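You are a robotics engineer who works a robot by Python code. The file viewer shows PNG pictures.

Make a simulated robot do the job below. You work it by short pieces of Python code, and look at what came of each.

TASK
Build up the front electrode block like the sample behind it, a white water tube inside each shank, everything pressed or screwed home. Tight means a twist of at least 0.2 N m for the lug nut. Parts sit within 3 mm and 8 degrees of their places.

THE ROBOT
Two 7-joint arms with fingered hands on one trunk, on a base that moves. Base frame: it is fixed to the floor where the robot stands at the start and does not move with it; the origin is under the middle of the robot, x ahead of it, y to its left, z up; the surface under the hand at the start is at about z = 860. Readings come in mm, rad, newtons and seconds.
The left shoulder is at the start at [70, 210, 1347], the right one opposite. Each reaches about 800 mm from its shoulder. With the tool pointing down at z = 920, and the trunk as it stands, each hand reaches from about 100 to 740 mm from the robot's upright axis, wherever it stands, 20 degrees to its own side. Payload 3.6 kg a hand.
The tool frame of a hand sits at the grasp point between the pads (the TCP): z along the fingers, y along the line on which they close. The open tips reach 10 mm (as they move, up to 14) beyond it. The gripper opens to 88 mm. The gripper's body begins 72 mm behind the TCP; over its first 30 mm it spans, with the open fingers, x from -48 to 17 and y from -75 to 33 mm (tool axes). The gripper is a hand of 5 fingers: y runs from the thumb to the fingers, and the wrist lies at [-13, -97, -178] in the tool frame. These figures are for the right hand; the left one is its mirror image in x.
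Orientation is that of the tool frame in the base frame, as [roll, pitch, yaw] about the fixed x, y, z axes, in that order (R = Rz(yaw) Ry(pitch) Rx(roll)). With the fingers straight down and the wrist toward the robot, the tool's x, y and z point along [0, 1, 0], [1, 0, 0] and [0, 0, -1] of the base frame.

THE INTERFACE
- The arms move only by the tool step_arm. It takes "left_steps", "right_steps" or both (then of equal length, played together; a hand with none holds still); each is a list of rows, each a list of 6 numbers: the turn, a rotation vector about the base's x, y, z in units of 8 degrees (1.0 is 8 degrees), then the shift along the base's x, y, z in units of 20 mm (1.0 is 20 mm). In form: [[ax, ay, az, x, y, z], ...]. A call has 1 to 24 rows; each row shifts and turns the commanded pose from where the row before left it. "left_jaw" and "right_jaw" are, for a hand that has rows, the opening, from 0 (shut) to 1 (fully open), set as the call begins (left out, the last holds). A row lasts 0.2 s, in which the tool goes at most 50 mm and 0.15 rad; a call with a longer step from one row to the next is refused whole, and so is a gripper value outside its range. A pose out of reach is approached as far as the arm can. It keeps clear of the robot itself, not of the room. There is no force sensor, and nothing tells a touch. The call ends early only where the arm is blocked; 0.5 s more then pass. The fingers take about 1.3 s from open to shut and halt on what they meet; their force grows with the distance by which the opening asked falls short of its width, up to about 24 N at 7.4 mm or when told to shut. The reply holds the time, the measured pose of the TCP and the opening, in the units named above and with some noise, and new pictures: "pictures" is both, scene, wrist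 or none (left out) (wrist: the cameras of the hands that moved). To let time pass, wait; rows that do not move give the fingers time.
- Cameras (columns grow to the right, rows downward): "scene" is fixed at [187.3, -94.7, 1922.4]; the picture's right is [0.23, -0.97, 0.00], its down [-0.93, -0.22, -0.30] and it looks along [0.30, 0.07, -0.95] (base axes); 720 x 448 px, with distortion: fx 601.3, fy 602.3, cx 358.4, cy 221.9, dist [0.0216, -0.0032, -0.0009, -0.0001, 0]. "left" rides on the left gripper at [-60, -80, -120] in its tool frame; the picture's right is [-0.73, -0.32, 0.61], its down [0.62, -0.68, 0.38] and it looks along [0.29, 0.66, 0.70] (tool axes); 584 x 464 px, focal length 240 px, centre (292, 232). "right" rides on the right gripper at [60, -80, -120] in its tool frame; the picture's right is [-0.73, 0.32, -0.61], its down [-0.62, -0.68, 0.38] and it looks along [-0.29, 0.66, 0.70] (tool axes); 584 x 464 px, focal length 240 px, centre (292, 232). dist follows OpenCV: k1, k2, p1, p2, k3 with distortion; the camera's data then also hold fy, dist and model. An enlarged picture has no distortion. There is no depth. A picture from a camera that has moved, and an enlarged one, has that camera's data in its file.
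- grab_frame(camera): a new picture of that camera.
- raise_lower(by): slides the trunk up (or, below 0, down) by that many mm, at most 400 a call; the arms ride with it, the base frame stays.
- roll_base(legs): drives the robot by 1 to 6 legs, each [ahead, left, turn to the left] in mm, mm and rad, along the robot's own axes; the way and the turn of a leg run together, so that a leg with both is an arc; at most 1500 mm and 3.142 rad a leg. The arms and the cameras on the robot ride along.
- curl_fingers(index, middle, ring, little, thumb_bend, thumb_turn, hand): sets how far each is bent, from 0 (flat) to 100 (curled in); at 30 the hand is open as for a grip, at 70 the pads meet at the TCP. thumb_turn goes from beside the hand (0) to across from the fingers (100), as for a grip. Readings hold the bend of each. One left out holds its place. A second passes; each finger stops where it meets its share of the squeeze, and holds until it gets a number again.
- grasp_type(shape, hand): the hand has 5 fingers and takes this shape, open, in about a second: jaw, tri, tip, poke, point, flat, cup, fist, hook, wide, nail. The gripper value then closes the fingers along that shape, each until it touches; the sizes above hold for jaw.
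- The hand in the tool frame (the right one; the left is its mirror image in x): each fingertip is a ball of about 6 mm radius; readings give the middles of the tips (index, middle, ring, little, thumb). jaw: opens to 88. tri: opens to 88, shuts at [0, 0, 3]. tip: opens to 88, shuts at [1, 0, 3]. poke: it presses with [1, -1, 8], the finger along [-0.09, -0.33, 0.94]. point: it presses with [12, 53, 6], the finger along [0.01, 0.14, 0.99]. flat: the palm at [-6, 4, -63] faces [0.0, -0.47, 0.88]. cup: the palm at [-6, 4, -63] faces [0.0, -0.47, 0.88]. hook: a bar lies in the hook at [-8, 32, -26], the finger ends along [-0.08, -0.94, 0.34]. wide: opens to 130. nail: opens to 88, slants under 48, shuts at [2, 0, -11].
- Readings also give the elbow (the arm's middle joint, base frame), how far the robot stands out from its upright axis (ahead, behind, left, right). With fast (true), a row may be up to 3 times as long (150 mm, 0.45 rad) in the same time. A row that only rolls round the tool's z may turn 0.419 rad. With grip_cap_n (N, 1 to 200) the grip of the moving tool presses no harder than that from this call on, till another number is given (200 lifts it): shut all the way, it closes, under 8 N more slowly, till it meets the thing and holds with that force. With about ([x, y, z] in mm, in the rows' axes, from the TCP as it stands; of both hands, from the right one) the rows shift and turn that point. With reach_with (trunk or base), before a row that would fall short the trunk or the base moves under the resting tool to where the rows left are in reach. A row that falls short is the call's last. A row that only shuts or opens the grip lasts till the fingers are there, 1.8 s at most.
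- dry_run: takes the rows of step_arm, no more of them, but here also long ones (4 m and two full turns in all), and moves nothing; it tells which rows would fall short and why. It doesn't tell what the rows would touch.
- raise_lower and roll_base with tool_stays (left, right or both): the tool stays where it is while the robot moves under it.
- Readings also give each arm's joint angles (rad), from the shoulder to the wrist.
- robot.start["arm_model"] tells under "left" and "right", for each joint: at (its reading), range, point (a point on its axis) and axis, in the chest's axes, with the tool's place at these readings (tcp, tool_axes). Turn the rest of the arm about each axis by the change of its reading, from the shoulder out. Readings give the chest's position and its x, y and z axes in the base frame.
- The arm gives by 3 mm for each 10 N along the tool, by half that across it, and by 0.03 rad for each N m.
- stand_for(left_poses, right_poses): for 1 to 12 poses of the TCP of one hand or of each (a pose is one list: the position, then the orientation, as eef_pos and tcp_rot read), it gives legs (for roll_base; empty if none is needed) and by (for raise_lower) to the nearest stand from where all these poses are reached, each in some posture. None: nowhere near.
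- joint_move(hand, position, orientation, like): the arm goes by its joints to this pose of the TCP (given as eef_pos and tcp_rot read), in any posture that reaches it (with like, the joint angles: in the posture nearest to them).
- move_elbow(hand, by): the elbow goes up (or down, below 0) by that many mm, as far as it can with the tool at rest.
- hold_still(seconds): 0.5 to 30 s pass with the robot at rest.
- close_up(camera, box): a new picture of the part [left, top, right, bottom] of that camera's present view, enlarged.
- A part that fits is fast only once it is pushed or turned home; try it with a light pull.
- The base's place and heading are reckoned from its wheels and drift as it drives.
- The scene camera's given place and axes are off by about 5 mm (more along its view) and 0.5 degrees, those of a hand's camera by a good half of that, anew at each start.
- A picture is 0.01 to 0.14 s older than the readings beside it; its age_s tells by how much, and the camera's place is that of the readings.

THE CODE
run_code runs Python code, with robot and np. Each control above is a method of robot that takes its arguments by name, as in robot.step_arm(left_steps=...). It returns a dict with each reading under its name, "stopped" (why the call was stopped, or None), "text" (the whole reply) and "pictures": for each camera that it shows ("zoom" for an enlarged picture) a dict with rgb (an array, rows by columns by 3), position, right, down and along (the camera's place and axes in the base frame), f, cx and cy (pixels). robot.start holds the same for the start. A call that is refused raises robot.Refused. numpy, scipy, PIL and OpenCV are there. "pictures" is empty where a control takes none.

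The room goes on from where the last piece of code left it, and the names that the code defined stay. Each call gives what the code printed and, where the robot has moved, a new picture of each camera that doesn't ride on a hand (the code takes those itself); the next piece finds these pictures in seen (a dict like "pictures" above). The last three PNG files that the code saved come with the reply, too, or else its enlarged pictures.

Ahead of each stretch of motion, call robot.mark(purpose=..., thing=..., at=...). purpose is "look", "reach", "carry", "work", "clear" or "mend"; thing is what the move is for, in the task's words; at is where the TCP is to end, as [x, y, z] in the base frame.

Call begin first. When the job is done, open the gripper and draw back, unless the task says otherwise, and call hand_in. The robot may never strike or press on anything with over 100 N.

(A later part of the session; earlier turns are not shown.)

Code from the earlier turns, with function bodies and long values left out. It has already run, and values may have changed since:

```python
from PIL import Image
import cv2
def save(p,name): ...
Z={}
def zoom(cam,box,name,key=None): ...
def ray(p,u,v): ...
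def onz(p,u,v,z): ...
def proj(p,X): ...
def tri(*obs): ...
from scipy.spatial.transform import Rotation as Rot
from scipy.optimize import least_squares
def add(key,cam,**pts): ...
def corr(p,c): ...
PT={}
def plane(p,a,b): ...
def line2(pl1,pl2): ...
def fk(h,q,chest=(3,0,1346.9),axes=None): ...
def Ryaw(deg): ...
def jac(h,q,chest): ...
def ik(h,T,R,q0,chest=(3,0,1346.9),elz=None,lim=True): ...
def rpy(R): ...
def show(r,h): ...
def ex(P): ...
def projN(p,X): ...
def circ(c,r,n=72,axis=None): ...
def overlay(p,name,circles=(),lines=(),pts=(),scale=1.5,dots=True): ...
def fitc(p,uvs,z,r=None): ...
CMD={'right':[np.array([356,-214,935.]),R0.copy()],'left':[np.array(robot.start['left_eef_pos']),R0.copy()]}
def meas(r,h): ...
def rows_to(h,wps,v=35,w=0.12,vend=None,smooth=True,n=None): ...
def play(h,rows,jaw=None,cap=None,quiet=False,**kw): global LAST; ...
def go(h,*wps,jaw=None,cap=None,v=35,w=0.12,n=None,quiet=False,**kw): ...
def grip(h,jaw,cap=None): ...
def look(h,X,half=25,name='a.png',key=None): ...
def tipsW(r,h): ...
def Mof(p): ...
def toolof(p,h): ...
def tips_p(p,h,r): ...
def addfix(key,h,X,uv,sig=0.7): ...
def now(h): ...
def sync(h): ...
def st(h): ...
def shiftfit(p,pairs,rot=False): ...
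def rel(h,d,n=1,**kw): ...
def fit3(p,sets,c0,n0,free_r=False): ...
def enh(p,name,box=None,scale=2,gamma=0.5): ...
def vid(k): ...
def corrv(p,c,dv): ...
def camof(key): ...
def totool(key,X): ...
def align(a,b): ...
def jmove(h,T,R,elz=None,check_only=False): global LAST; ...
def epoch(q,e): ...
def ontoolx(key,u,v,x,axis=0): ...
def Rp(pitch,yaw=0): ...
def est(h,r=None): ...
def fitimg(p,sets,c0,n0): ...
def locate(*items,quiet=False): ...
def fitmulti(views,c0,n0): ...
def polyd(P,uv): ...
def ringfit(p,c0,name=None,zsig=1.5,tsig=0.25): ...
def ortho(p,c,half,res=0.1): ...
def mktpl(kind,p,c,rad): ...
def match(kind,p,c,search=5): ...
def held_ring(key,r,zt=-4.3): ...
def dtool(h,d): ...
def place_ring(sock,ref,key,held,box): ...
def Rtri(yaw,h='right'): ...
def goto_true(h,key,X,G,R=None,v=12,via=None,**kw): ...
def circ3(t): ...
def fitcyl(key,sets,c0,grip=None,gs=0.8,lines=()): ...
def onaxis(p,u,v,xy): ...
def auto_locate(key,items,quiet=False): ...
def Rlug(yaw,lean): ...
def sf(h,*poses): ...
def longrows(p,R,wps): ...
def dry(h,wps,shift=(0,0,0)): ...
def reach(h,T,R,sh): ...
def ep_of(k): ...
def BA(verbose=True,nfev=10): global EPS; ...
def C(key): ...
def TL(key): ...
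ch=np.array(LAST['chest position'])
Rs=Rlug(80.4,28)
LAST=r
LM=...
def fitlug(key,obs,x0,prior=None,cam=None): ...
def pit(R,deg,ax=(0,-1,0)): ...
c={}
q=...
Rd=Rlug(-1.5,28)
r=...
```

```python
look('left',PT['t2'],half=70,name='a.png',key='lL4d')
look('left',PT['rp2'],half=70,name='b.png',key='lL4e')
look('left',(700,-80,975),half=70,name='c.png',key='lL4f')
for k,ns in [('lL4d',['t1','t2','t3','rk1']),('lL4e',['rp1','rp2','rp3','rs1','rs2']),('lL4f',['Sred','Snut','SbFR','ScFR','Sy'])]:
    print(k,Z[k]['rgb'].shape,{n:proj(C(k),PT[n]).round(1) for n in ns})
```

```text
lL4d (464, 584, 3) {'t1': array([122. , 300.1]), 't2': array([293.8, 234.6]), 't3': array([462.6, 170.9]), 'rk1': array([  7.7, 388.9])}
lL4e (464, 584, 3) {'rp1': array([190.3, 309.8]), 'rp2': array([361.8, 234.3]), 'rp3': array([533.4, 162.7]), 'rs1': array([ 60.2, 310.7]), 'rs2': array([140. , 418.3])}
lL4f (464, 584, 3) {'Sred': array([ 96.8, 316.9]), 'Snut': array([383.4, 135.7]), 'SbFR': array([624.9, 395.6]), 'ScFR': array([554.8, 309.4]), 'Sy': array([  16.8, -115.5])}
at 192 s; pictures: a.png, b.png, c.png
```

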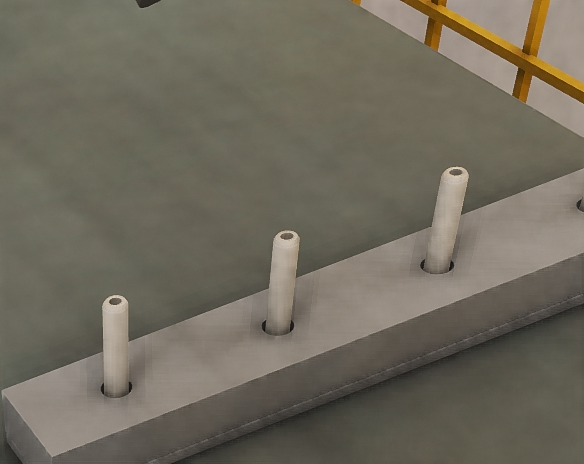

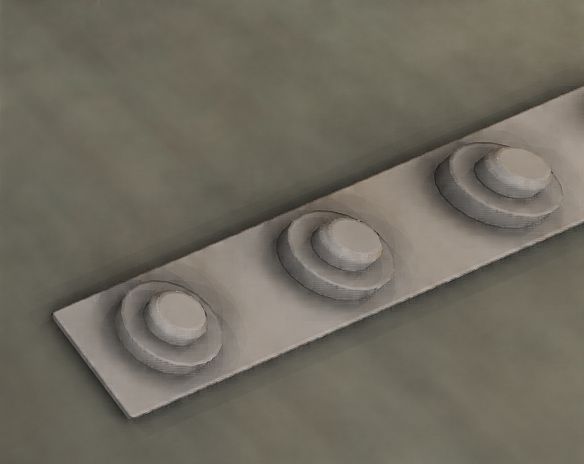

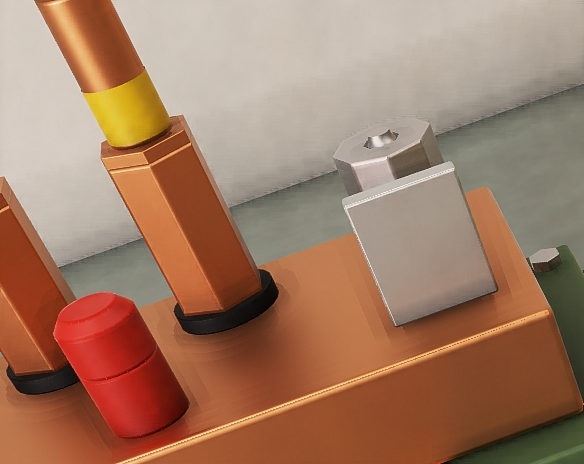

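```python
add('lL4b','left',bFR=(338,274),cFR=(242,205))
add('lL4c','left',bBR=(377.5,246.5))
add('lL4d','left',t1=(115.5,300),t2=(286.5,235.5),t3=(455.5,171.5),rk1=(2,390))
add('lL4e','left',rp1=(182,312),rp2=(354,237),rp3=(523,164.5),rs1=(53,313),rs2=(131,418))
add('lL4f','left',Snut=(381,137))
add('sL4a','scene',bBR=(497.5,146))
BA()
def fitlug2(items,x0,prior=None):
    cams={k:C(k) for k,_ in items}
    def f(x):
        R=Rot.from_euler('xyz',x[3:]).as_matrix(); e=[]
        for k,obs in items:
            for n,uv in obs.items(): e+=list((proj(cams[k],x[:3]+R@np.array(LM[n],float))-uv)/1.5)
        if prior is not None: e+=list((x-x0)/prior)
        return np.array(e)
    s=least_squares(f,np.array(x0,float),x_scale=[1,1,1,.02,.02,.02]); return s.x,s.fun
it=[('sL4a',{'lg2':(311,107),'lg1':(423.5,131.5),'h1':(354,177),'tabNI':(263,301),'tabFI':(377,326),'tabFO':(374,348),'botFO':(365,390)}),
    ('lL4a',{'lg1':(284,95),'tabFI':(372,218),'tabFO':(386,246),'botFO':(415,351),'tabNI':(206,292)})]
x,e=fitlug2(it,[448,-98,935,0,0,0]); print(x[:3],np.degrees(x[3:]),e.round(1))
print(TL('lL4a')[0],CMD['left'][0]); xl=x
```

```text
scene [-0.014  0.636 -0.102] [6.448 1.102 4.598]
left [-0.126  0.043  0.133] [ 0.824 -1.97  -4.453]
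right [-0.115  0.074  0.256] [ 1.164  0.651 -9.169]
epochs [[-1.061 -1.1   -0.083]
 [-1.134  0.325 -0.008]] rms 0.6134062595698117
  view [ 319.9  -90.3 1092.8] [-0.009  0.019  0.006] [-0.421 -1.054  0.221]
  view [ 523.2  269.2 1337.3] [ 0.005 -0.006 -0.013] [ 0.393  0.135 -0.01 ]
  view [ 539.5 -175.6 1078.6] [-0.002 -0.001 -0.001] [-0.115  0.104  0.433]
  view [ 565.   294.6 1193.3] [ 0.02  -0.015 -0.004] [-0.38   0.847  0.17 ]
  view [ 697.3  182.5 1057.3] [ 0.003 -0.022  0.032] [-0.193 -0.363 -1.067]
[443.504 -98.186 934.515] [-0.324  6.927 -0.246] [ 0.6 -1.5 -0.3 -0.8 -0.  -1.  -0.7 -0.8  0.9  0.6 -0.5  1.2 -0.5  0.7 -0.1  1.  -0.5  0.2  0.  -1.   2.2  0.8 -0.5  0.1]
[399.523 -96.568 958.995] [400. -96. 958.]
at 192 s; pictures: none, as the robot has not moved
```

```python
def retarget(h,key,Xc,Rc,Xd,Rdes):
    """held part at (Xc,Rc) as seen in view key -> command that puts it at (Xd,Rdes)"""
    T,_=TL(key); dR=Rdes@Rc.T; off=T-CMD[h][0]
    return (np.array(Xd)+dR@(T-np.array(Xc))-off, dR@CMD[h][1])
Rz=lambda d: Rot.from_euler('z',d,degrees=True).as_matrix()
print(PT['stud'],PT['pin']); yawb=np.degrees(np.arctan2(*(PT['stud']-PT['pin'])[[1,0]])); print(yawb)
tg=retarget('left','lL4a',xl[:3],Rot.from_euler('xyz',xl[3:]).as_matrix(),[*PT['stud'][:2],937.5],Rz(yawb)); print(tg[0])
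r=go('left',tg,n=3)
look('scene',(432,-104,930),half=40,name='a.png',key='sL5')
look('left',(425,-100,932),half=55,name='b.png',key='lL5a')
look('left',(378,-122,888),half=30,name='c.png',key='lL5b')
```

```text
[448.386 -97.844 928.728] [418.241 -96.533 914.987]
-2.490161066662454
[402.345 -93.93  955.509]
left cmd [402.345 -93.93  955.509] meas [402.4 -94.7 956.2] err [ 0.055 -0.77   0.691] rot err [ 0.187  0.304 -0.106] w 3.5 elb [237.7, 292.2, 1046.6] t 192.6
at 193 s; pictures: scene, a.png, b.png, c.png
```

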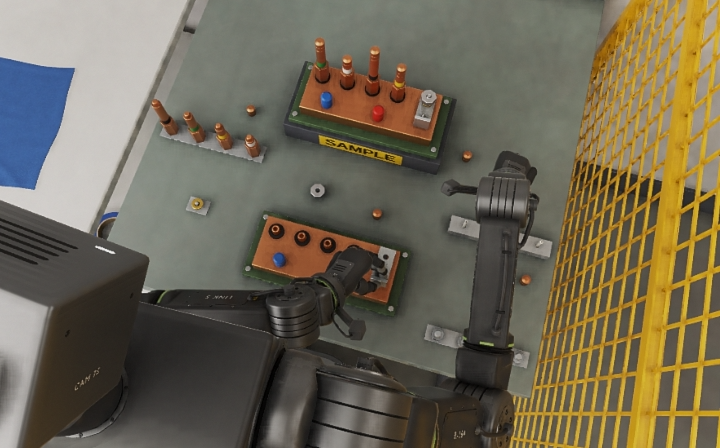

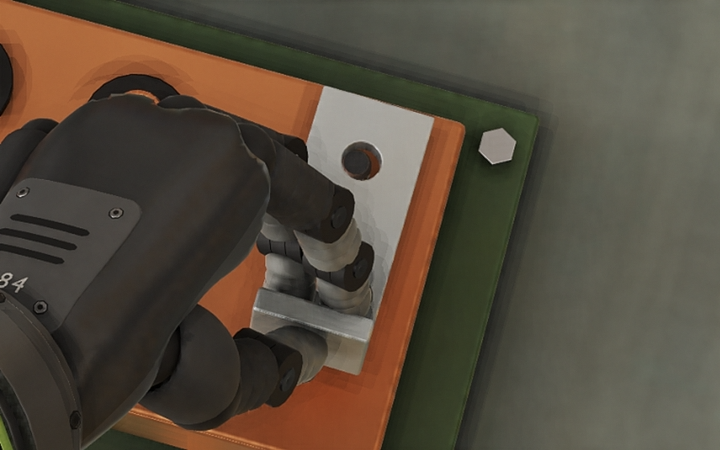

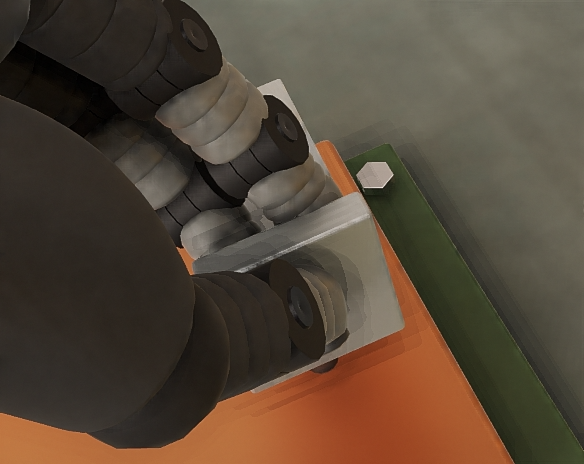

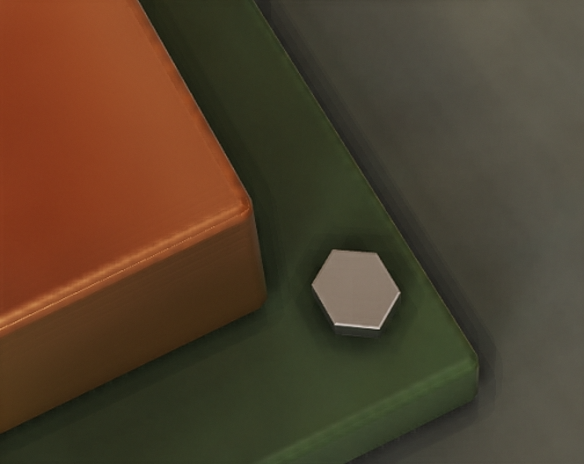

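```python
locate(('lL5a',{'bBR':(375,175.5)}),('lL5b',{'bFR':(356,289),'cFR':(249,205)}))
it=[('sL5',{'lg2':(323.5,85.5),'lg1':(434,117),'h1':(362,160.5),'tabNI':(257,288),'tabFI':(374,320),'tabFO':(370,340),'botFO':(359,375)}),
    ('lL5a',{'lg1':(280,78),'tabFI':(360,191),'tabFO':(372,215),'botFO':(404,329),'tabNI':(192,262)})]
x,e=fitlug2(it,[448,-98,937,0,0,0]); print(x[:3],np.degrees(x[3:]),e.round(1)); xl=x
p=C('sL5'); print(proj(p,PT['stud']))
a=Z['sL5']['rgb'][130:195,325:400]; Image.fromarray(cv2.resize(np.ascontiguousarray(np.clip(a*2.0,0,255)).astype(np.uint8),None,fx=8,fy=8,interpolation=cv2.INTER_CUBIC)).save('a.png')
```

```text
view shift [ 0.655 -0.597  0.041] max res 1.2 TCP [402.36  -94.993 956.631]
[447.949 -99.026 935.142] [ 0.164  3.047 -3.421] [ 0.3 -1.1 -0.4 -0.9 -0.4 -1.5  1.4 -0.9 -0.3  0.2 -2.   2.1 -0.3  0.7  0.1  1.  -1.1 -0.7  0.2  0.2  2.4  0.4  0.  -0.6]
[355.653 162.007]
at 193 s; pictures: a.png
```

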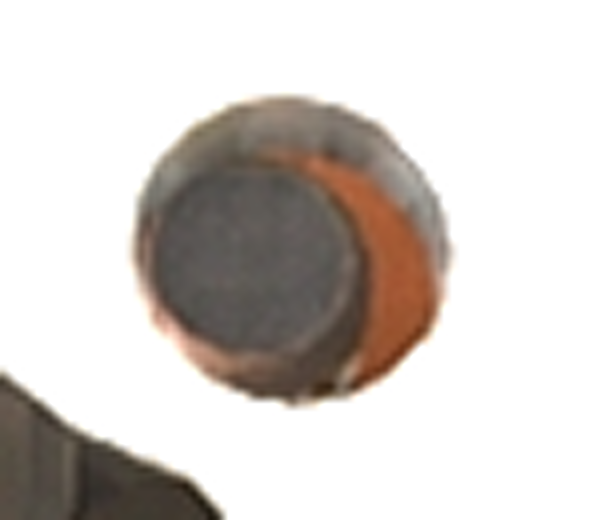

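```python
Rc=Rot.from_euler('xyz',xl[3:]).as_matrix(); Rdes=Rz(yawb)@Rot.from_euler('y',-0.5,degrees=True).as_matrix()
t1=retarget('left','lL5a',xl[:3],Rc,[PT['stud'][0]+0.3,PT['stud'][1],935.5],Rdes)
t2=(t1[0]-[0,0,14],t1[1])
go('left',t1,n=1,quiet=True)
r=go('left',t2,n=4)
look('scene',(432,-104,930),half=40,name='a.png',key='sL6')
look('left',(425,-100,918),half=55,name='b.png',key='lL6a')
look('left',(378,-122,888),half=30,name='c.png',key='lL6b')
```

```text
left cmd [401.785 -93.381 938.991] meas [402.3 -93.6 938.9] err [ 0.515 -0.219 -0.091] rot err [0.215 0.229 0.135] w 2.2 elb [233.5, 294.7, 1047.1] t 194.3
at 194 s; pictures: scene, a.png, b.png, c.png
```

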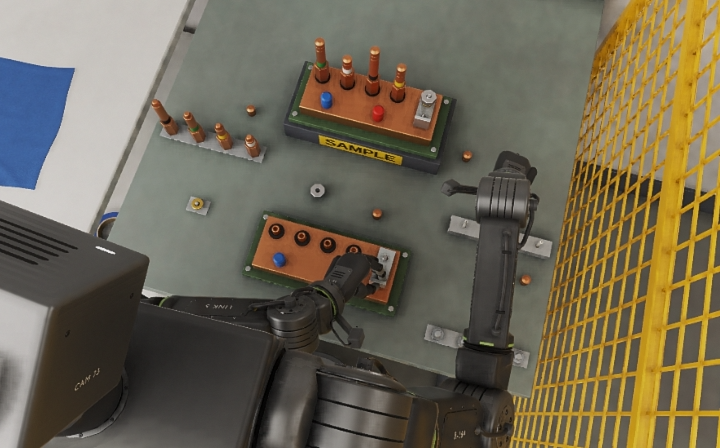

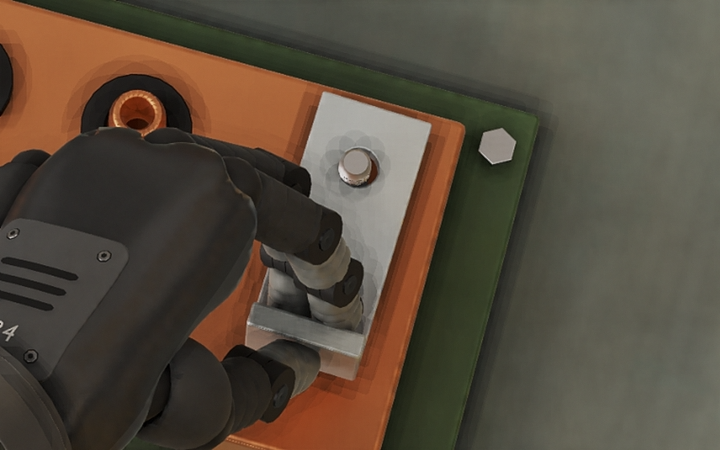

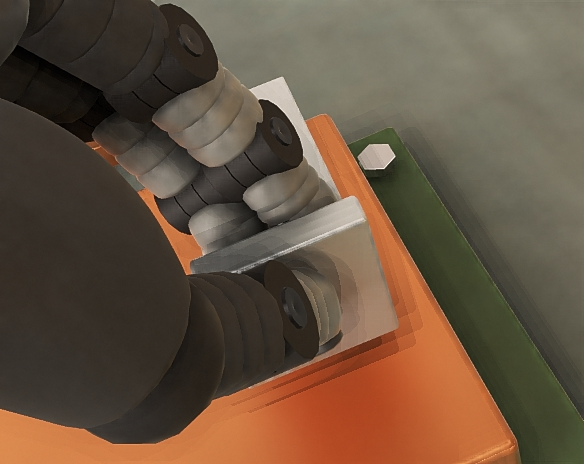

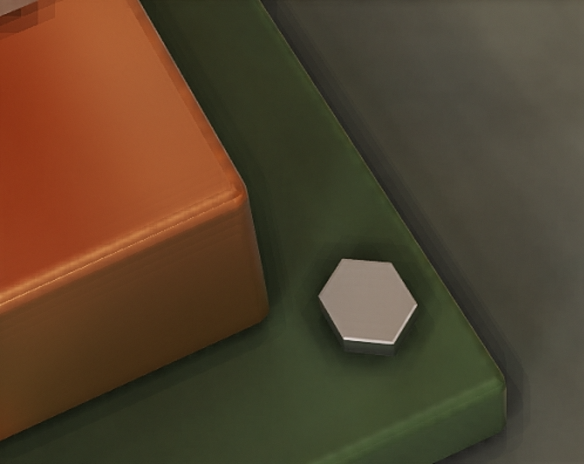

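```python
locate(('lL6a',{'bBR':(377.5,156.5)}),('lL6b',{'bFR':(367.5,301),'cFR':(243,191)}))
it=[('sL6',{'lg2':(322.5,92),'lg1':(431.5,123.5),'tabNI':(252,302),'tabFI':(366,335),'tabFO':(360,356),'botFO':(355,381)}),
    ('lL6a',{'lg1':(283,75),'tabFI':(355,195),'tabFO':(367,219),'botFO':(398,329),'tabNI':(189,261)})]
x,e=fitlug2(it,[448,-98,921,0,0,0]); print(x[:3],np.degrees(x[3:]),e.round(1)); xl=x
Rc=Rot.from_euler('xyz',xl[3:]).as_matrix(); print('h2',x[:3]+Rc@np.array([-30,0,-5.3]),'pin',PT['pin'])
```

```text
view shift [0.526 0.019 0.303] max res 0.4 TCP [403.538 -93.727 938.973]
[449.899 -98.719 921.527] [-0.22  -1.46  -4.074] [ 0.3 -1.9 -0.4 -1.3  0.3 -0.6 -0.9  0.2 -1.5  1.4 -1.2  0.   0.2  1.  -0.2 -1.   0.3  0.2  2.4  0.2  0.2 -0.5]
h2 [420.117 -96.618 915.464] pin [418.241 -96.533 914.987]
at 194 s; pictures: none, as the robot has not moved
```

```python
t1=retarget('left','lL6a',xl[:3],Rc,[PT['stud'][0]+0.3,PT['stud'][1]-0.2,920.5],Rz(yawb-0.4))
t2=(t1[0]-[0,0,15],t1[1])
r=go('left',t1,t2,n=5)
look('scene',(432,-104,930),half=40,name='a.png',key='sL7')
look('left',(425,-100,905),half=55,name='b.png',key='lL7a')
```

```text
left cmd [400.935 -93.76  924.153] meas [401.  -94.8 924. ] err [ 0.065 -1.04  -0.153] rot err [0.19  0.143 0.191] w 2.2 elb [228.8, 290.9, 1046.5] t 195.5
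at 196 s; pictures: scene, a.png, b.png
```

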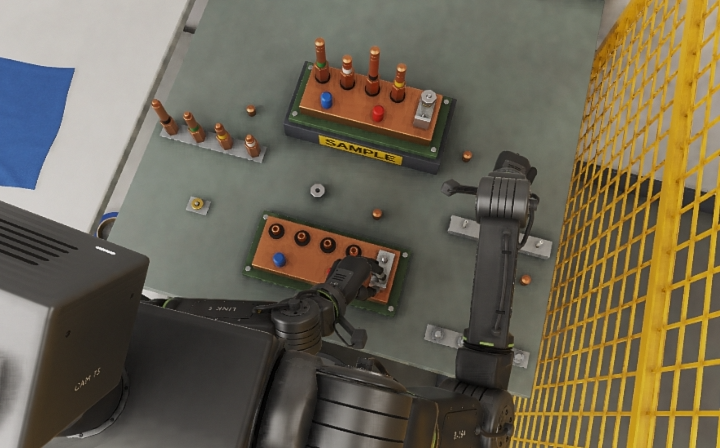

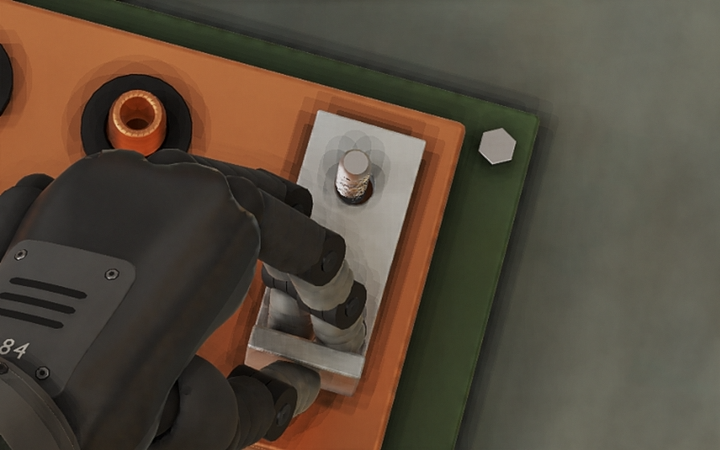

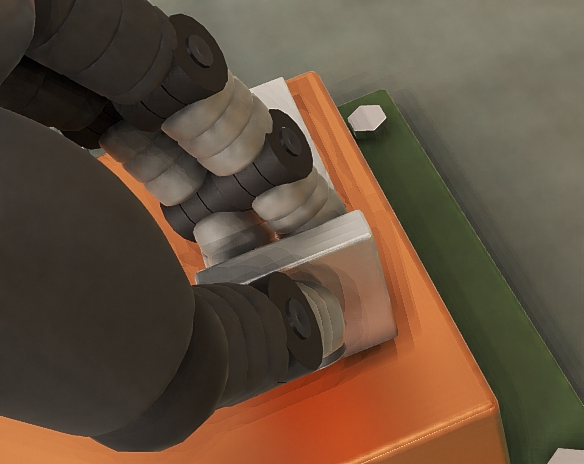

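```python
robot.mark(purpose='clear',thing='lug',at=[400,-85,965])
r=go('left',CMD['left'][0]+[-2,0,0.5],n=1,jaw=0.12,cap=14)
r=play('left',[[0]*6],quiet=True)
r=go('left',CMD['left'][0]+[-1,3,14],(CMD['left'][0]+[5,40,45],Rlug(-5,20)),v=25)
look('scene',(432,-104,930),half=40,name='a.png',key='sL8')
for yw in [0,-20,-40,-60]:
    print(yw,dry('left',[((470,258,950),Ryaw(0)),((481,258,880),Ryaw(0)),((481,258,950),Ryaw(0)),((448,-98,965),Ryaw(yw)),((448,-98,918),Ryaw(yw))]))
```

```text
left cmd [398.935 -93.76  924.653] meas [399.9 -96.1 924.9] err [ 0.965 -2.34   0.247] rot err [0.19  0.143 0.191] w 9.5 elb [230.8, 291.0, 1040.6] t 196.3
left cmd [403.935 -53.76  969.653] meas [403.1 -55.7 970.9] err [-0.835 -1.94   1.247] rot err [0.073 0.134 0.205] w 10.5 elb [216.8, 289.9, 1042.1] t 198.2
0 ["left hand would fall short: row 4, 5 (row 4: the arm would meet the robot's body; short by 189.0 mm and 0.0 rad; the last pose is in reach with the trunk moved by -500.0 mm; with reach_with the robot looks for a place from which the rows are in reach)"]
-20 ["left hand would fall short: row 4, 5 (row 4: the arm would meet the robot's body; short by 143.0 mm and 0.14 rad; another posture of the arm reaches the last pose; with reach_with the robot looks for a place from which the rows are in reach)"]
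-40 ["left hand would fall short: row 4 (row 4: the arm would meet the robot's body; short by 39.0 mm and 0.07 rad; another posture of the arm reaches the last pose; with reach_with the robot looks for a place from which the rows are in reach)"]
-60 ['every row is in reach']
at 198 s; pictures: scene, a.png
```

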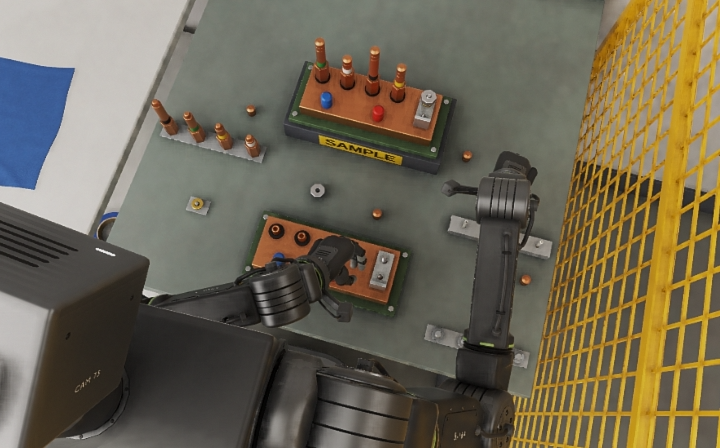

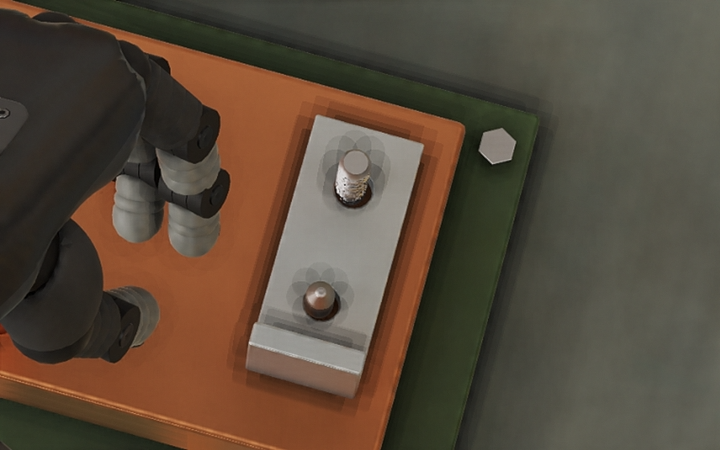

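```python
look('left',(425,-97,910),half=55,name='b.png',key='lL8')
x,e=fitlug2([('sL8',{'lg2':(315.5,115),'lg1':(424,143),'tabNI':(254,322),'tabFI':(365,351),'tabFO':(359,375),'botFO':(353,400)})],np.array([448,-98,905.3,0,0,-0.04]),prior=np.array([9,9,.3,.01,.01,1])); print(x[:3],np.degrees(x[3:]),e.round(1))
Rc=Rot.from_euler('xyz',x[3:]).as_matrix()
overlay(C('lL8'),'b.png',pts=[x[:3]+Rc@np.array(v,float) for v in LM.values()]+[PT['stud'],PT['pin'],PT['bBR']])
print(dry('left',[((440,100,965),Rlug(-15,8)),((470,258,925),Ryaw(-30)),((481,258,880),Ryaw(-30)),((481,250,950),Ryaw(-30)),((448,-98,965),Ryaw(-65)),((448,-98,918),Ryaw(-65))]))
```

```text
[448.215 -98.585 905.294] [-0.142  0.175 -2.571] [ 0.3 -0.7 -0.6  0.2 -0.2 -0.4  0.1  0.8  0.1 -0.1  0.3  0.2  0.  -0.1 -0.  -0.2  0.3 -0. ]
['every row is in reach']
at 198 s; pictures: scene, b.png
```

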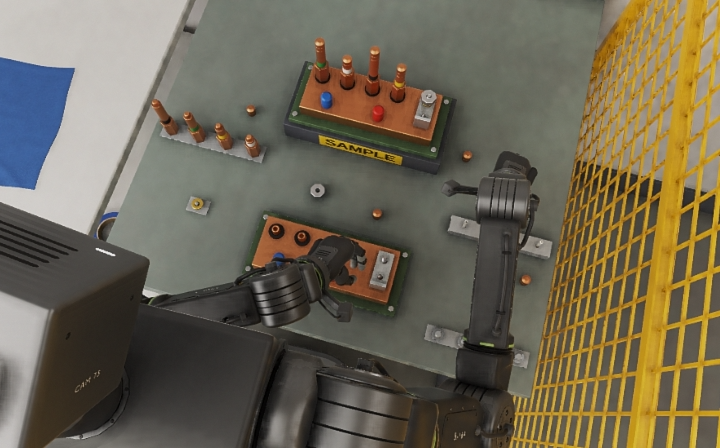

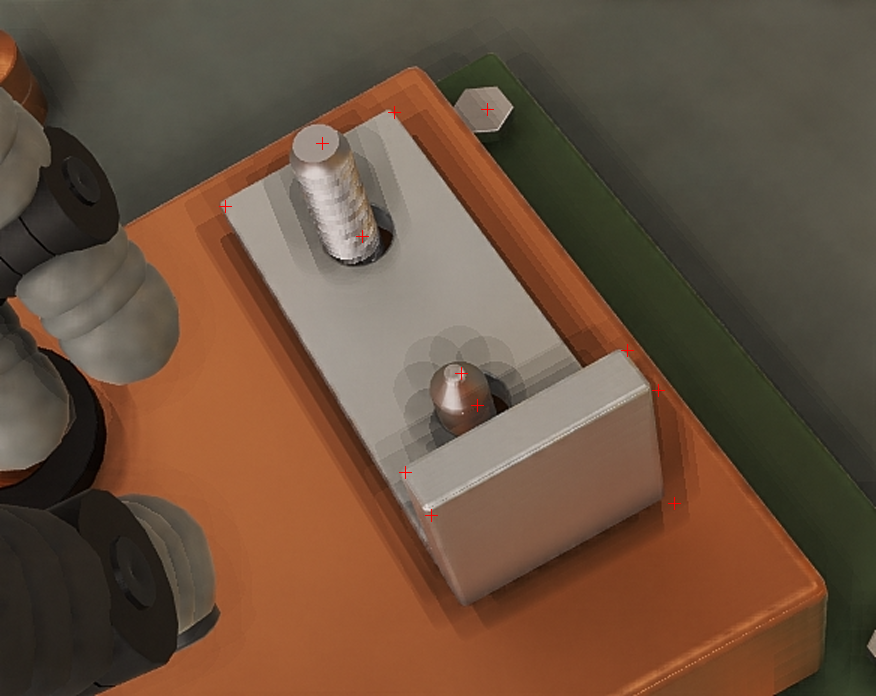

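```python
add('lL8','left',stud=(212,95.5),pin=(302.7,248),bBR=(322.7,73.3))
robot.mark(purpose='reach',thing='brass washer',at=[481.7,258.6,878])
r=go('left',((440,100,968),Rlug(-15,8)),((472,230,940),Ryaw(-28)),((481,259,912),Ryaw(-30)),v=38,jaw=0.4)
r=robot.grasp_type(shape='nail',hand='left'); LAST=r; print(r['left_width'],r['left_fingertips'])
Z['lW0']=robot.grab_frame(camera='left')['pictures']['left']; overlay(C('lW0'),'a.png',pts=[PT[k] for k in ['wpeg','w1','w2','w3','w4','bBL','bFL','s1','nut','st2']])
look('left',(481.7,258.6,868),half=36,name='b.png',key='lW0a')
look('scene',(481.7,258.6,868),half=36,name='c.png',key='sW0')
```

```text
left cmd [481. 259. 912.] meas [479.1 260.2 911.7] err [-1.9  1.2 -0.3] rot err [-0.103  0.165 -0.011] w 33.9 elb [194.8, 526.9, 1117.1] t 201.4
80.8 [[-1.6, 49.3, 2.1], [8.1, -3.9, -36.7], [20.9, -5.7, -47.9], [30.0, -6.9, -52.1], [0.7, -50.3, 0.4]]
at 206 s; pictures: scene, a.png, b.png, c.png
```

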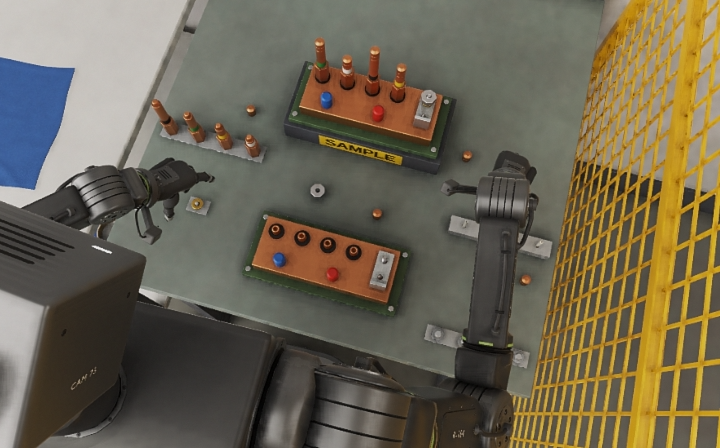

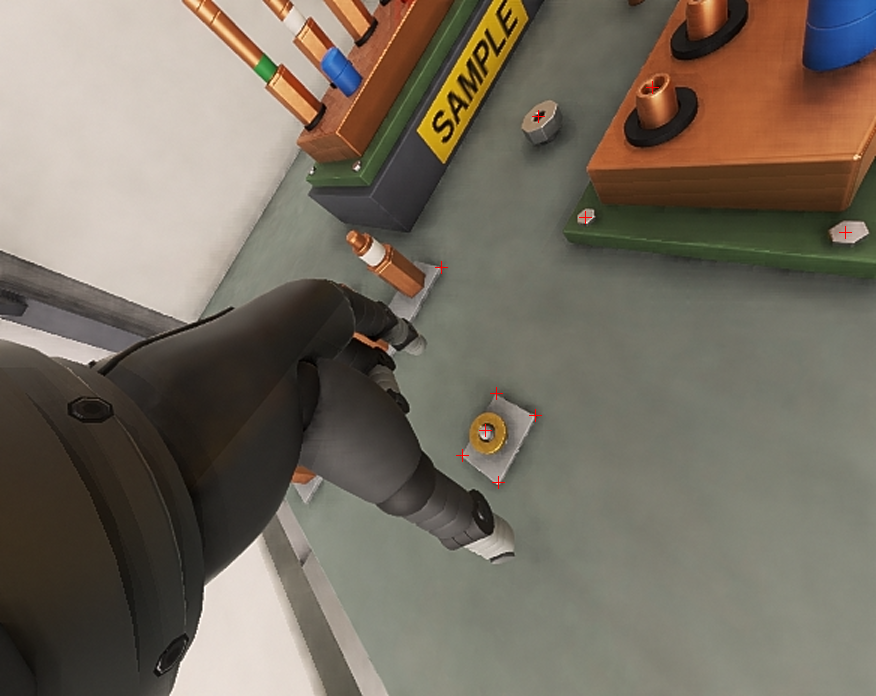

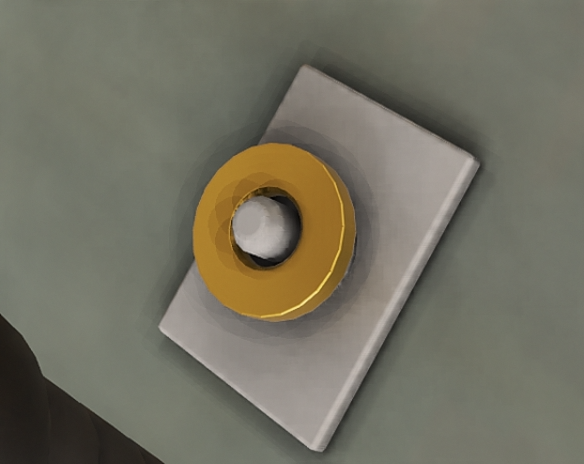

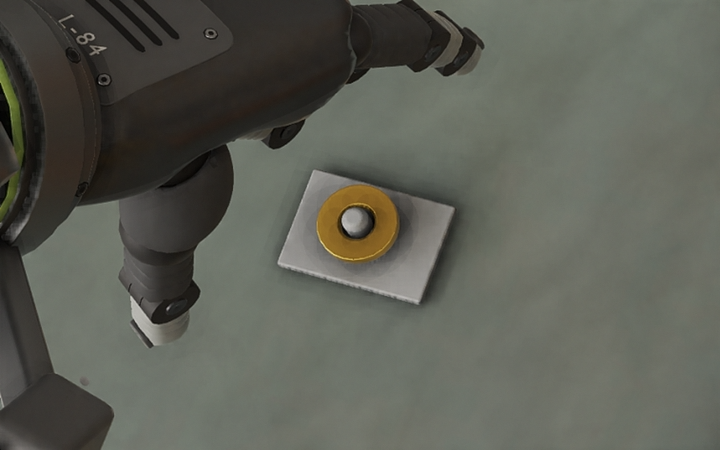

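```python
look('left',PT['bBL'],half=25,name='a.png',key='lW0b')
look('left',PT['bFL'],half=25,name='b.png',key='lW0c')
look('left',(500,75,900),half=60,name='c.png',key='lW0d')
for k,ns in [('lW0a',['w1','w2','w3','w4','wpeg']),('sW0',['w1','w2','w3','w4','wpeg']),('lW0b',['bBL']),('lW0c',['bFL']),('lW0d',['s1','nut'])]:
    print(k,Z[k]['rgb'].shape,{n:proj(C(k),PT[n]).round(1) for n in ns})
```

```text
lW0a (464, 584, 3) {'w1': array([162.2, 325.8]), 'w2': array([307.4,  61.3]), 'w3': array([474.2, 154.8]), 'w4': array([318.3, 443.2]), 'wpeg': array([260.6, 219.6])}
sW0 (450, 720, 3) {'w1': array([313.3, 170. ]), 'w2': array([455.4, 207.9]), 'w3': array([419.3, 301.8]), 'w4': array([278.7, 264.1]), 'wpeg': array([355.6, 219.6])}
lW0b (464, 584, 3) {'bBL': array([296.7, 237.6])}
lW0c (464, 584, 3) {'bFL': array([460.3, 236.4])}
lW0d (464, 584, 3) {'s1': array([454.6, 195.3]), 'nut': array([154.6, 273. ])}
at 211 s; pictures: a.png, b.png, c.png
```

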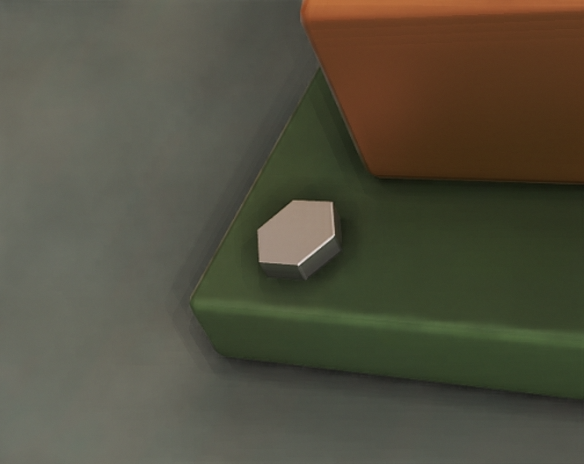

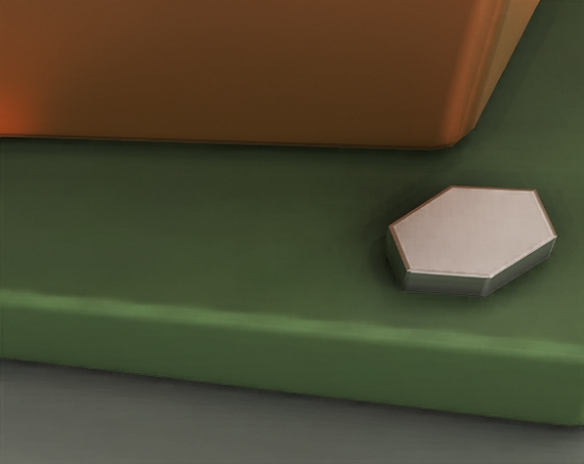

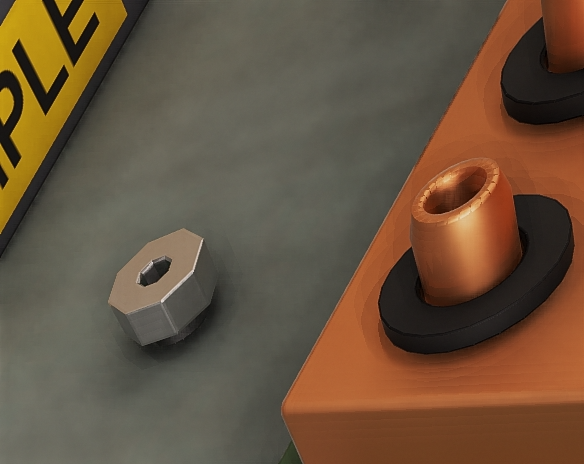

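```python
add('lW0a','left',w1=(160,328),w2=(305,66),w3=(474.5,159),w4=(316,447))
add('lW0b','left',bBL=(297,233)); add('lW0c','left',bFL=(473,231)); add('lW0d','left',s1=(456,190),nut=(154.5,272))
add('sW0','scene',w1=(314,170),w2=(455,208),w3=(420,302),w4=(278,264))
BA()
pl=C('lW0a'); ps=C('sW0')
outL=[(268,143),(225,163),(199,200),(192,245),(205,287),(235,312),(263,317),(300,305),(330,270),(343,225),(333,183),(305,153)]
inL=[(265,187),(238,203),(230,232),(240,259),(263,268),(290,255),(301,225),(291,197)]
outS=[(358,184.5),(330,194),(317,222),(328,249),(357,261),(387,249),(399,222),(387,195)]
def fitw(views,c0,r0):
    def f(x):
        e=[]
        for p,uv,i in views: e+=list(polyd(projN(p,circ(x[:3],x[3+i],72)),np.array(uv,float)))
        return e
    s=least_squares(f,[*c0,*r0]); return s.x,np.abs(s.fun).max()
x,e=fitw([(pl,outL,0),(pl,inL,1),(ps,outS,0)],(481.7,258.6,872),(10.5,4.7)); print(x,e); WA=x
overlay(pl,'a.png',circles=[(x[:3],x[3]),(x[:3],x[4]),(x[:3]-[0,0,3],x[3]),(x[:3]-[0,0,4],x[3])])
print(TL('lW0a')[0],CMD['left'][0],PT['w1'],PT['wpeg'])
```

```text
scene [-0.055  0.648 -0.076] [ 5.917 -0.03   4.86 ]
left [-0.101  0.055  0.143] [ 0.755 -1.945 -4.113]
right [-0.132  0.07   0.27 ] [ 1.224  0.447 -9.273]
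epochs [[-0.846 -0.697 -0.09 ]
 [-0.86   0.656 -0.015]] rms 0.6073917968264575
  view [ 319.9  -90.3 1092.8] [-0.01   0.021  0.002] [-0.397 -0.652  0.476]
  view [ 324.1  -63.7 1102.8] [-0.001 -0.002  0.002] [-0.343 -0.142  0.132]
  view [ 381.4  248.3 1033.1] [ 0.002 -0.011 -0.004] [ 0.738 -0.071 -0.715]
  view [ 523.2  269.2 1337.3] [ 0.008 -0.007 -0.014] [0.459 0.247 0.032]
  view [ 539.5 -175.6 1078.6] [-0.002 -0.001 -0.002] [-0.055  0.342  0.395]
  view [ 565.   294.6 1193.3] [ 0.018 -0.014 -0.002] [-0.323  0.877  0.28 ]
  view [ 697.3  182.5 1057.3] [ 0.003 -0.019  0.028] [ 0.023 -0.484 -0.838]
[482.793 259.097 873.858  10.476   4.932] 3.324601370662952
[480.901 259.989 911.933] [481. 259. 912.] [496.768 278.141 863.507] [482.42  258.779 876.228]
at 211 s; pictures: a.png
```

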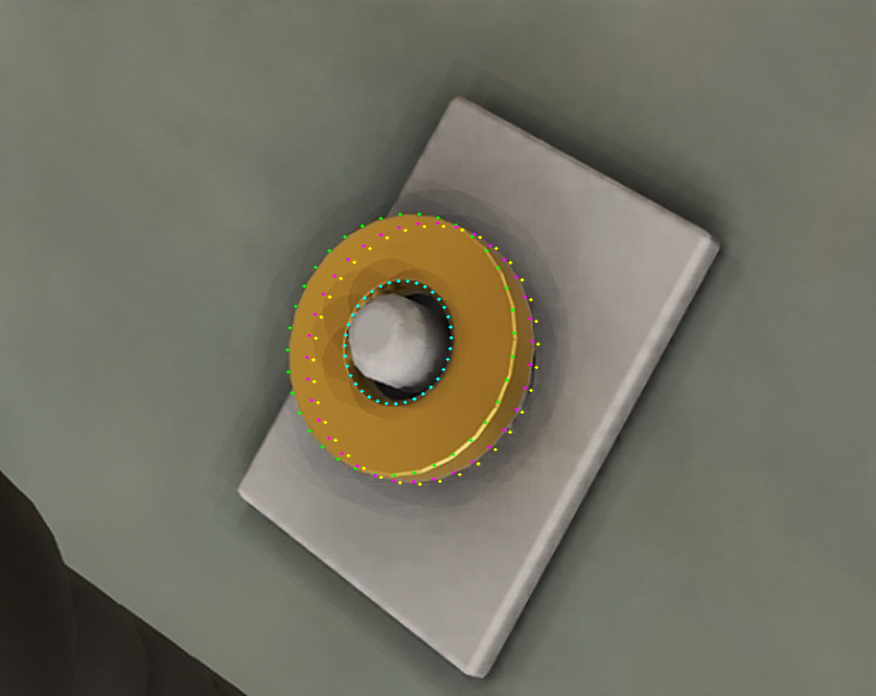

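```python
GW=(-1.0,-1.3,-6.6)
Wc=np.array([WA[0],WA[1],WA[2]-1.5])
r=goto_true('left','lW0a',Wc,GW,v=11,jaw=0.36,via=np.array([0,0,14.]))
print(r['left_fingertips']); st('left')
look('left',(482.8,259,868),half=36,name='a.png',key='lW1')
look('scene',(481.7,258.6,868),half=36,name='b.png',key='sW1')
print({n:proj(C('lW1'),PT[n]).round(1) for n in ['w1','w2','w3','w4']})
```

```text
left cmd [484.518 258.324 865.825] meas [485.9 256.8 865.2] err [ 1.382 -1.524 -0.625] rot err [-0.202  0.222 -0.012] w 31.2 elb [191.8, 505.2, 1100.0] t 215.2
[[-1.4, 22.2, -10.5], [8.1, -3.1, -39.9], [20.9, -6.2, -46.5], [31.3, -6.2, -51.7], [-0.4, -21.5, -10.8]]
  actual [486.948 256.513 864.082] off [ 2.43  -1.812 -1.743] rot [-0.142  0.109  0.028]
{'w1': array([180. , 326.5]), 'w2': array([324.5,  70. ]), 'w3': array([473.2, 155.1]), 'w4': array([312. , 444.4])}
at 215 s; pictures: scene, a.png, b.png
```

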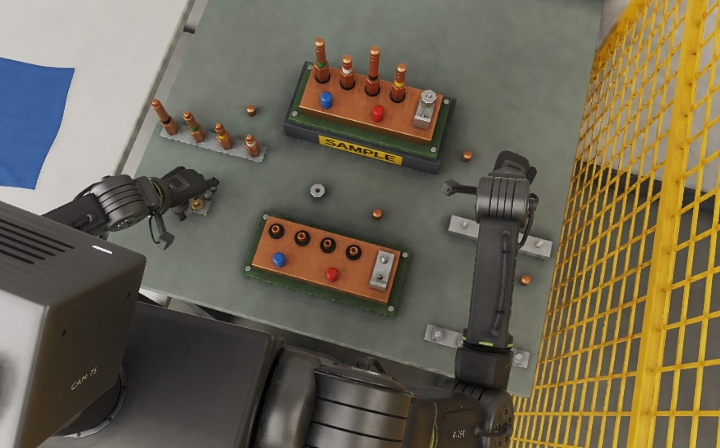

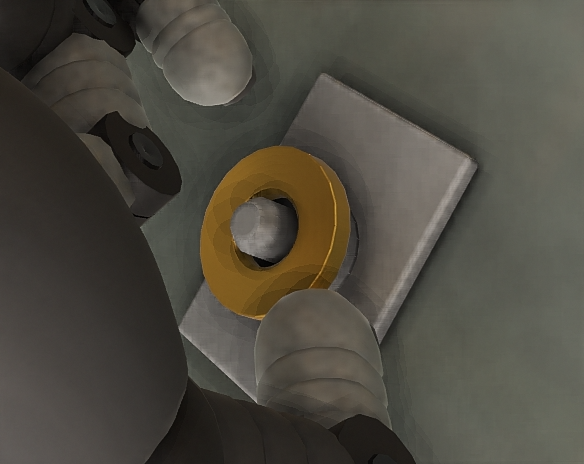

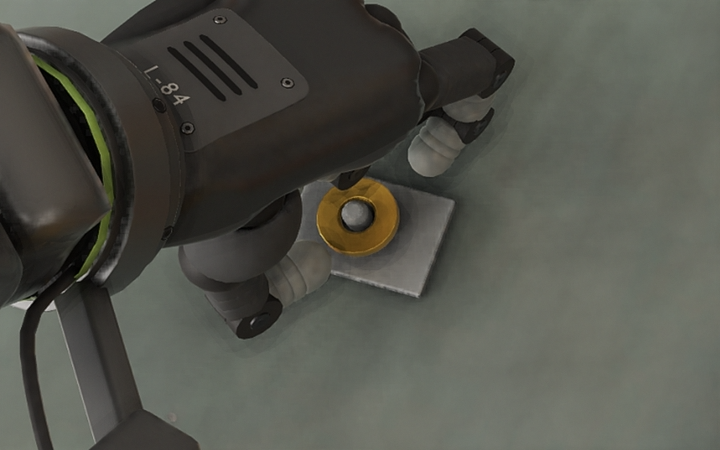

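```python
locate(('lW1',{'w1':(179.5,328),'w2':(323,73),'w3':(474,159.5)}))
print(totool('lW1',Wc))
p=C('lW1'); T,R=TL('lW1'); tips=[T+R@np.array(t) for t in LAST['left_fingertips']]
ax=lambda X:(X-p['position'])/np.linalg.norm(X-p['position'])
overlay(p,'a.png',circles=[(WA[:3],WA[3]),(tips[0],6,ax(tips[0])),(tips[4],6,ax(tips[4]))])
p=C('sW1'); overlay(p,'b.png',circles=[(WA[:3],WA[3]),(tips[0],6,ax(tips[0])),(tips[4],6,ax(tips[4]))])
```

```text
view shift [ 0.082 -0.358  0.125] max res 0.9 TCP [487.028 256.154 864.207]
[ 0.408 -5.143 -8.15 ]
at 215 s; pictures: a.png, b.png
```

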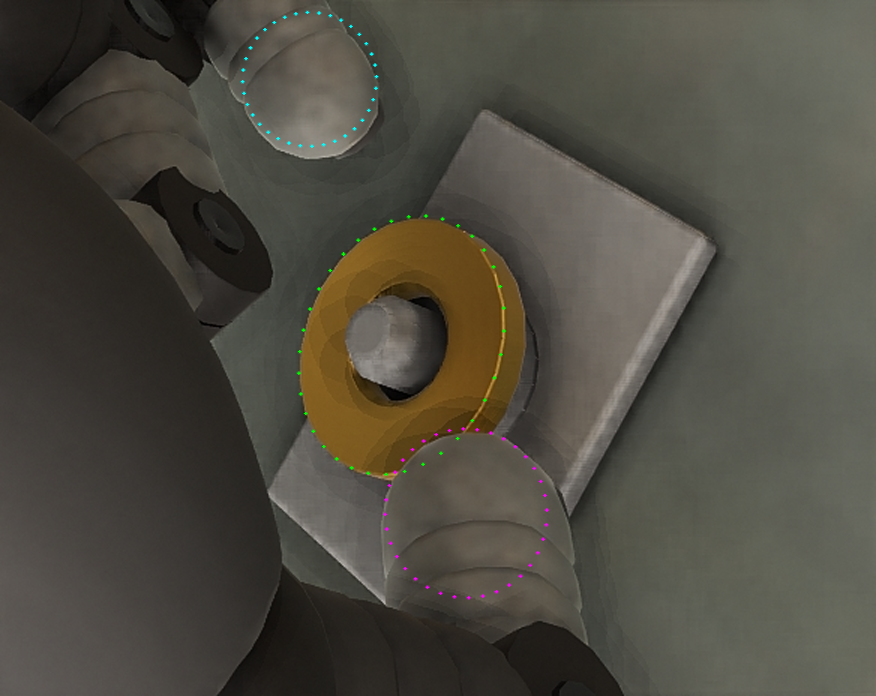

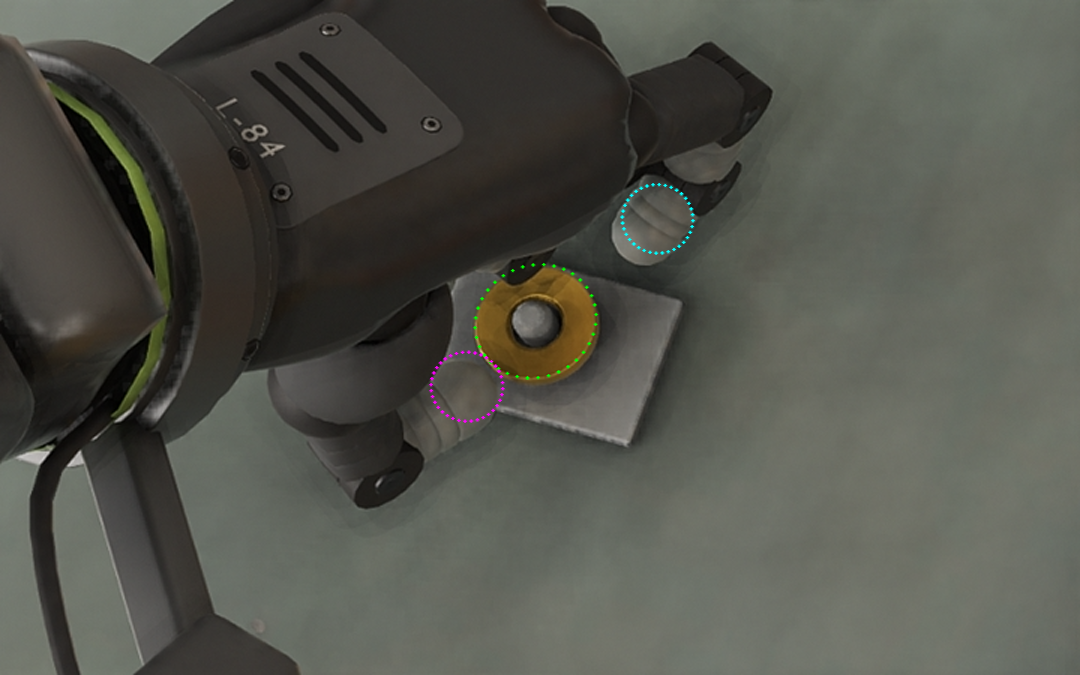

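```python
look('scene',(495,250,872),half=20,name='a.png',key='sW1b')
def crop(key,box,name,k=5,g=1.6):
    a=np.asarray(Z[key]['rgb'])[box[1]:box[3],box[0]:box[2]].astype(float)
    Image.fromarray(cv2.resize(np.clip(a*g,0,255).astype(np.uint8),None,fx=k,fy=k,interpolation=cv2.INTER_CUBIC)).save(name)
crop('sW1',(260,100,480,320),'a.png',4,1.8)
crop('lW1',(120,0,300,130),'b.png',5,1.5)
```

```text
at 215 s; pictures: a.png, b.png
```

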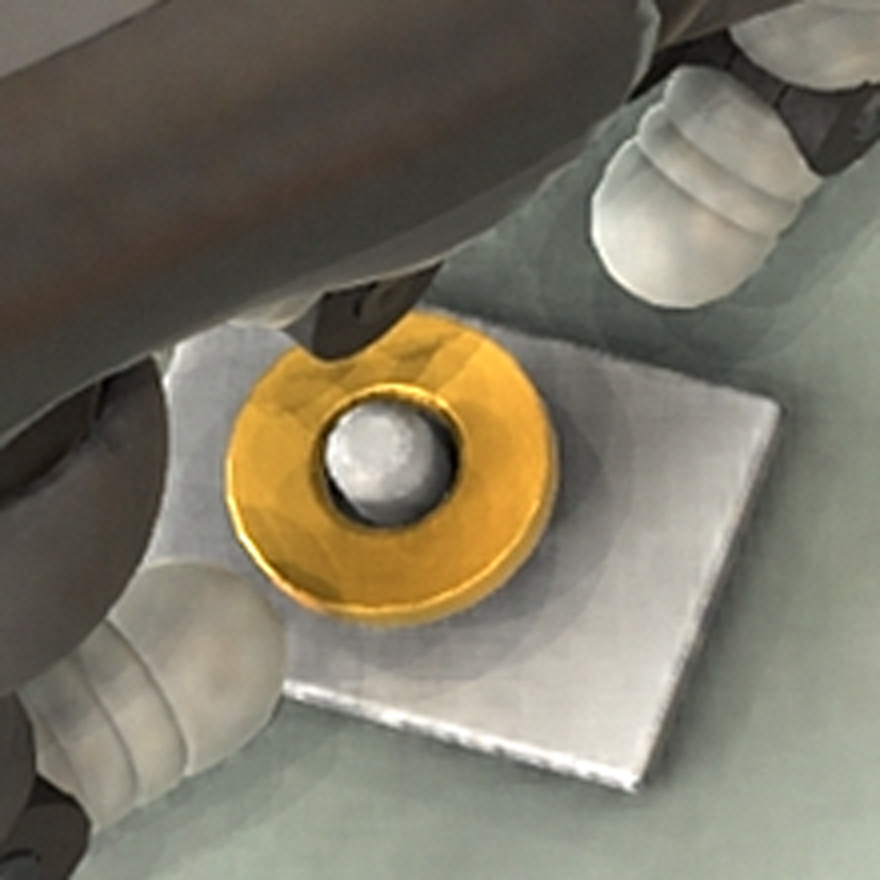

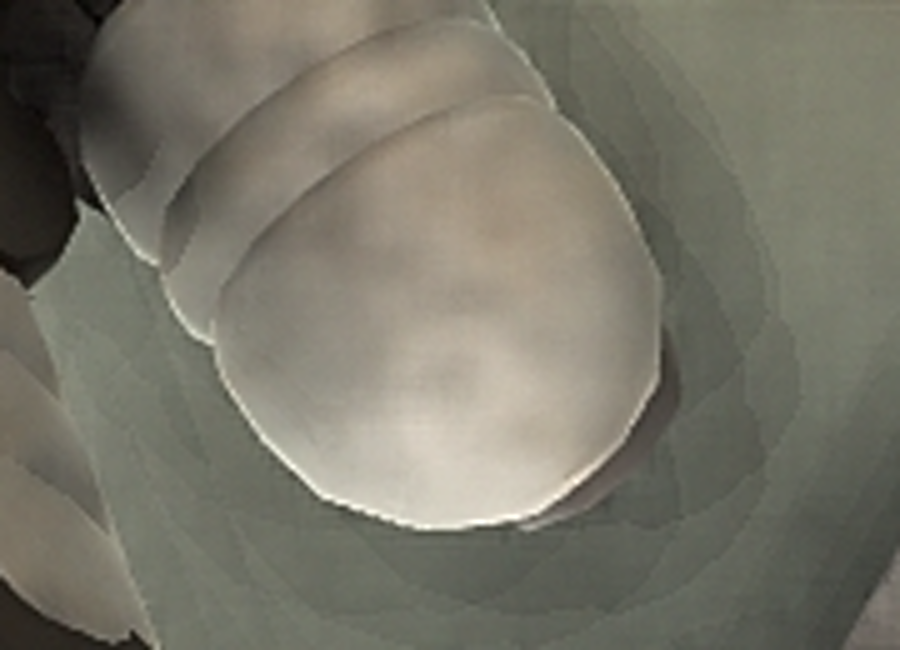

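```python
pl=C('lW1'); ps=C('sW1')
Xi=tri((pl,207.4,61.6),(ps,431,153.5)); Xt=tri((pl,314,345),(ps,308.8,263.8)); uw=proj(pl,WA[:3]); Xw=tri((pl,*uw),(ps,357.5,215.3))
print(Xi,Xt,Xw,WA[:3]); print(tips[0],tips[4])
print(totool('lW1',Xi[0]),totool('lW1',Xt[0]),totool('lW1',Xw[0]))
```

```text
(array([502.6, 244.7, 876.5]), [0.1, 0.1]) (array([466. , 266.1, 877.1]), [0.1, 0.1]) (array([482.5, 258.9, 874.1]), [0.1, 0.1]) [482.793 259.097 873.858]
[505.581 243.878 874.702] [468.224 266.575 875.017]
[ -2.182  19.206 -12.294] [ -1.929 -23.19  -12.877] [ 0.086 -5.299 -9.891]
at 215 s; pictures: none, as the robot has not moved
```

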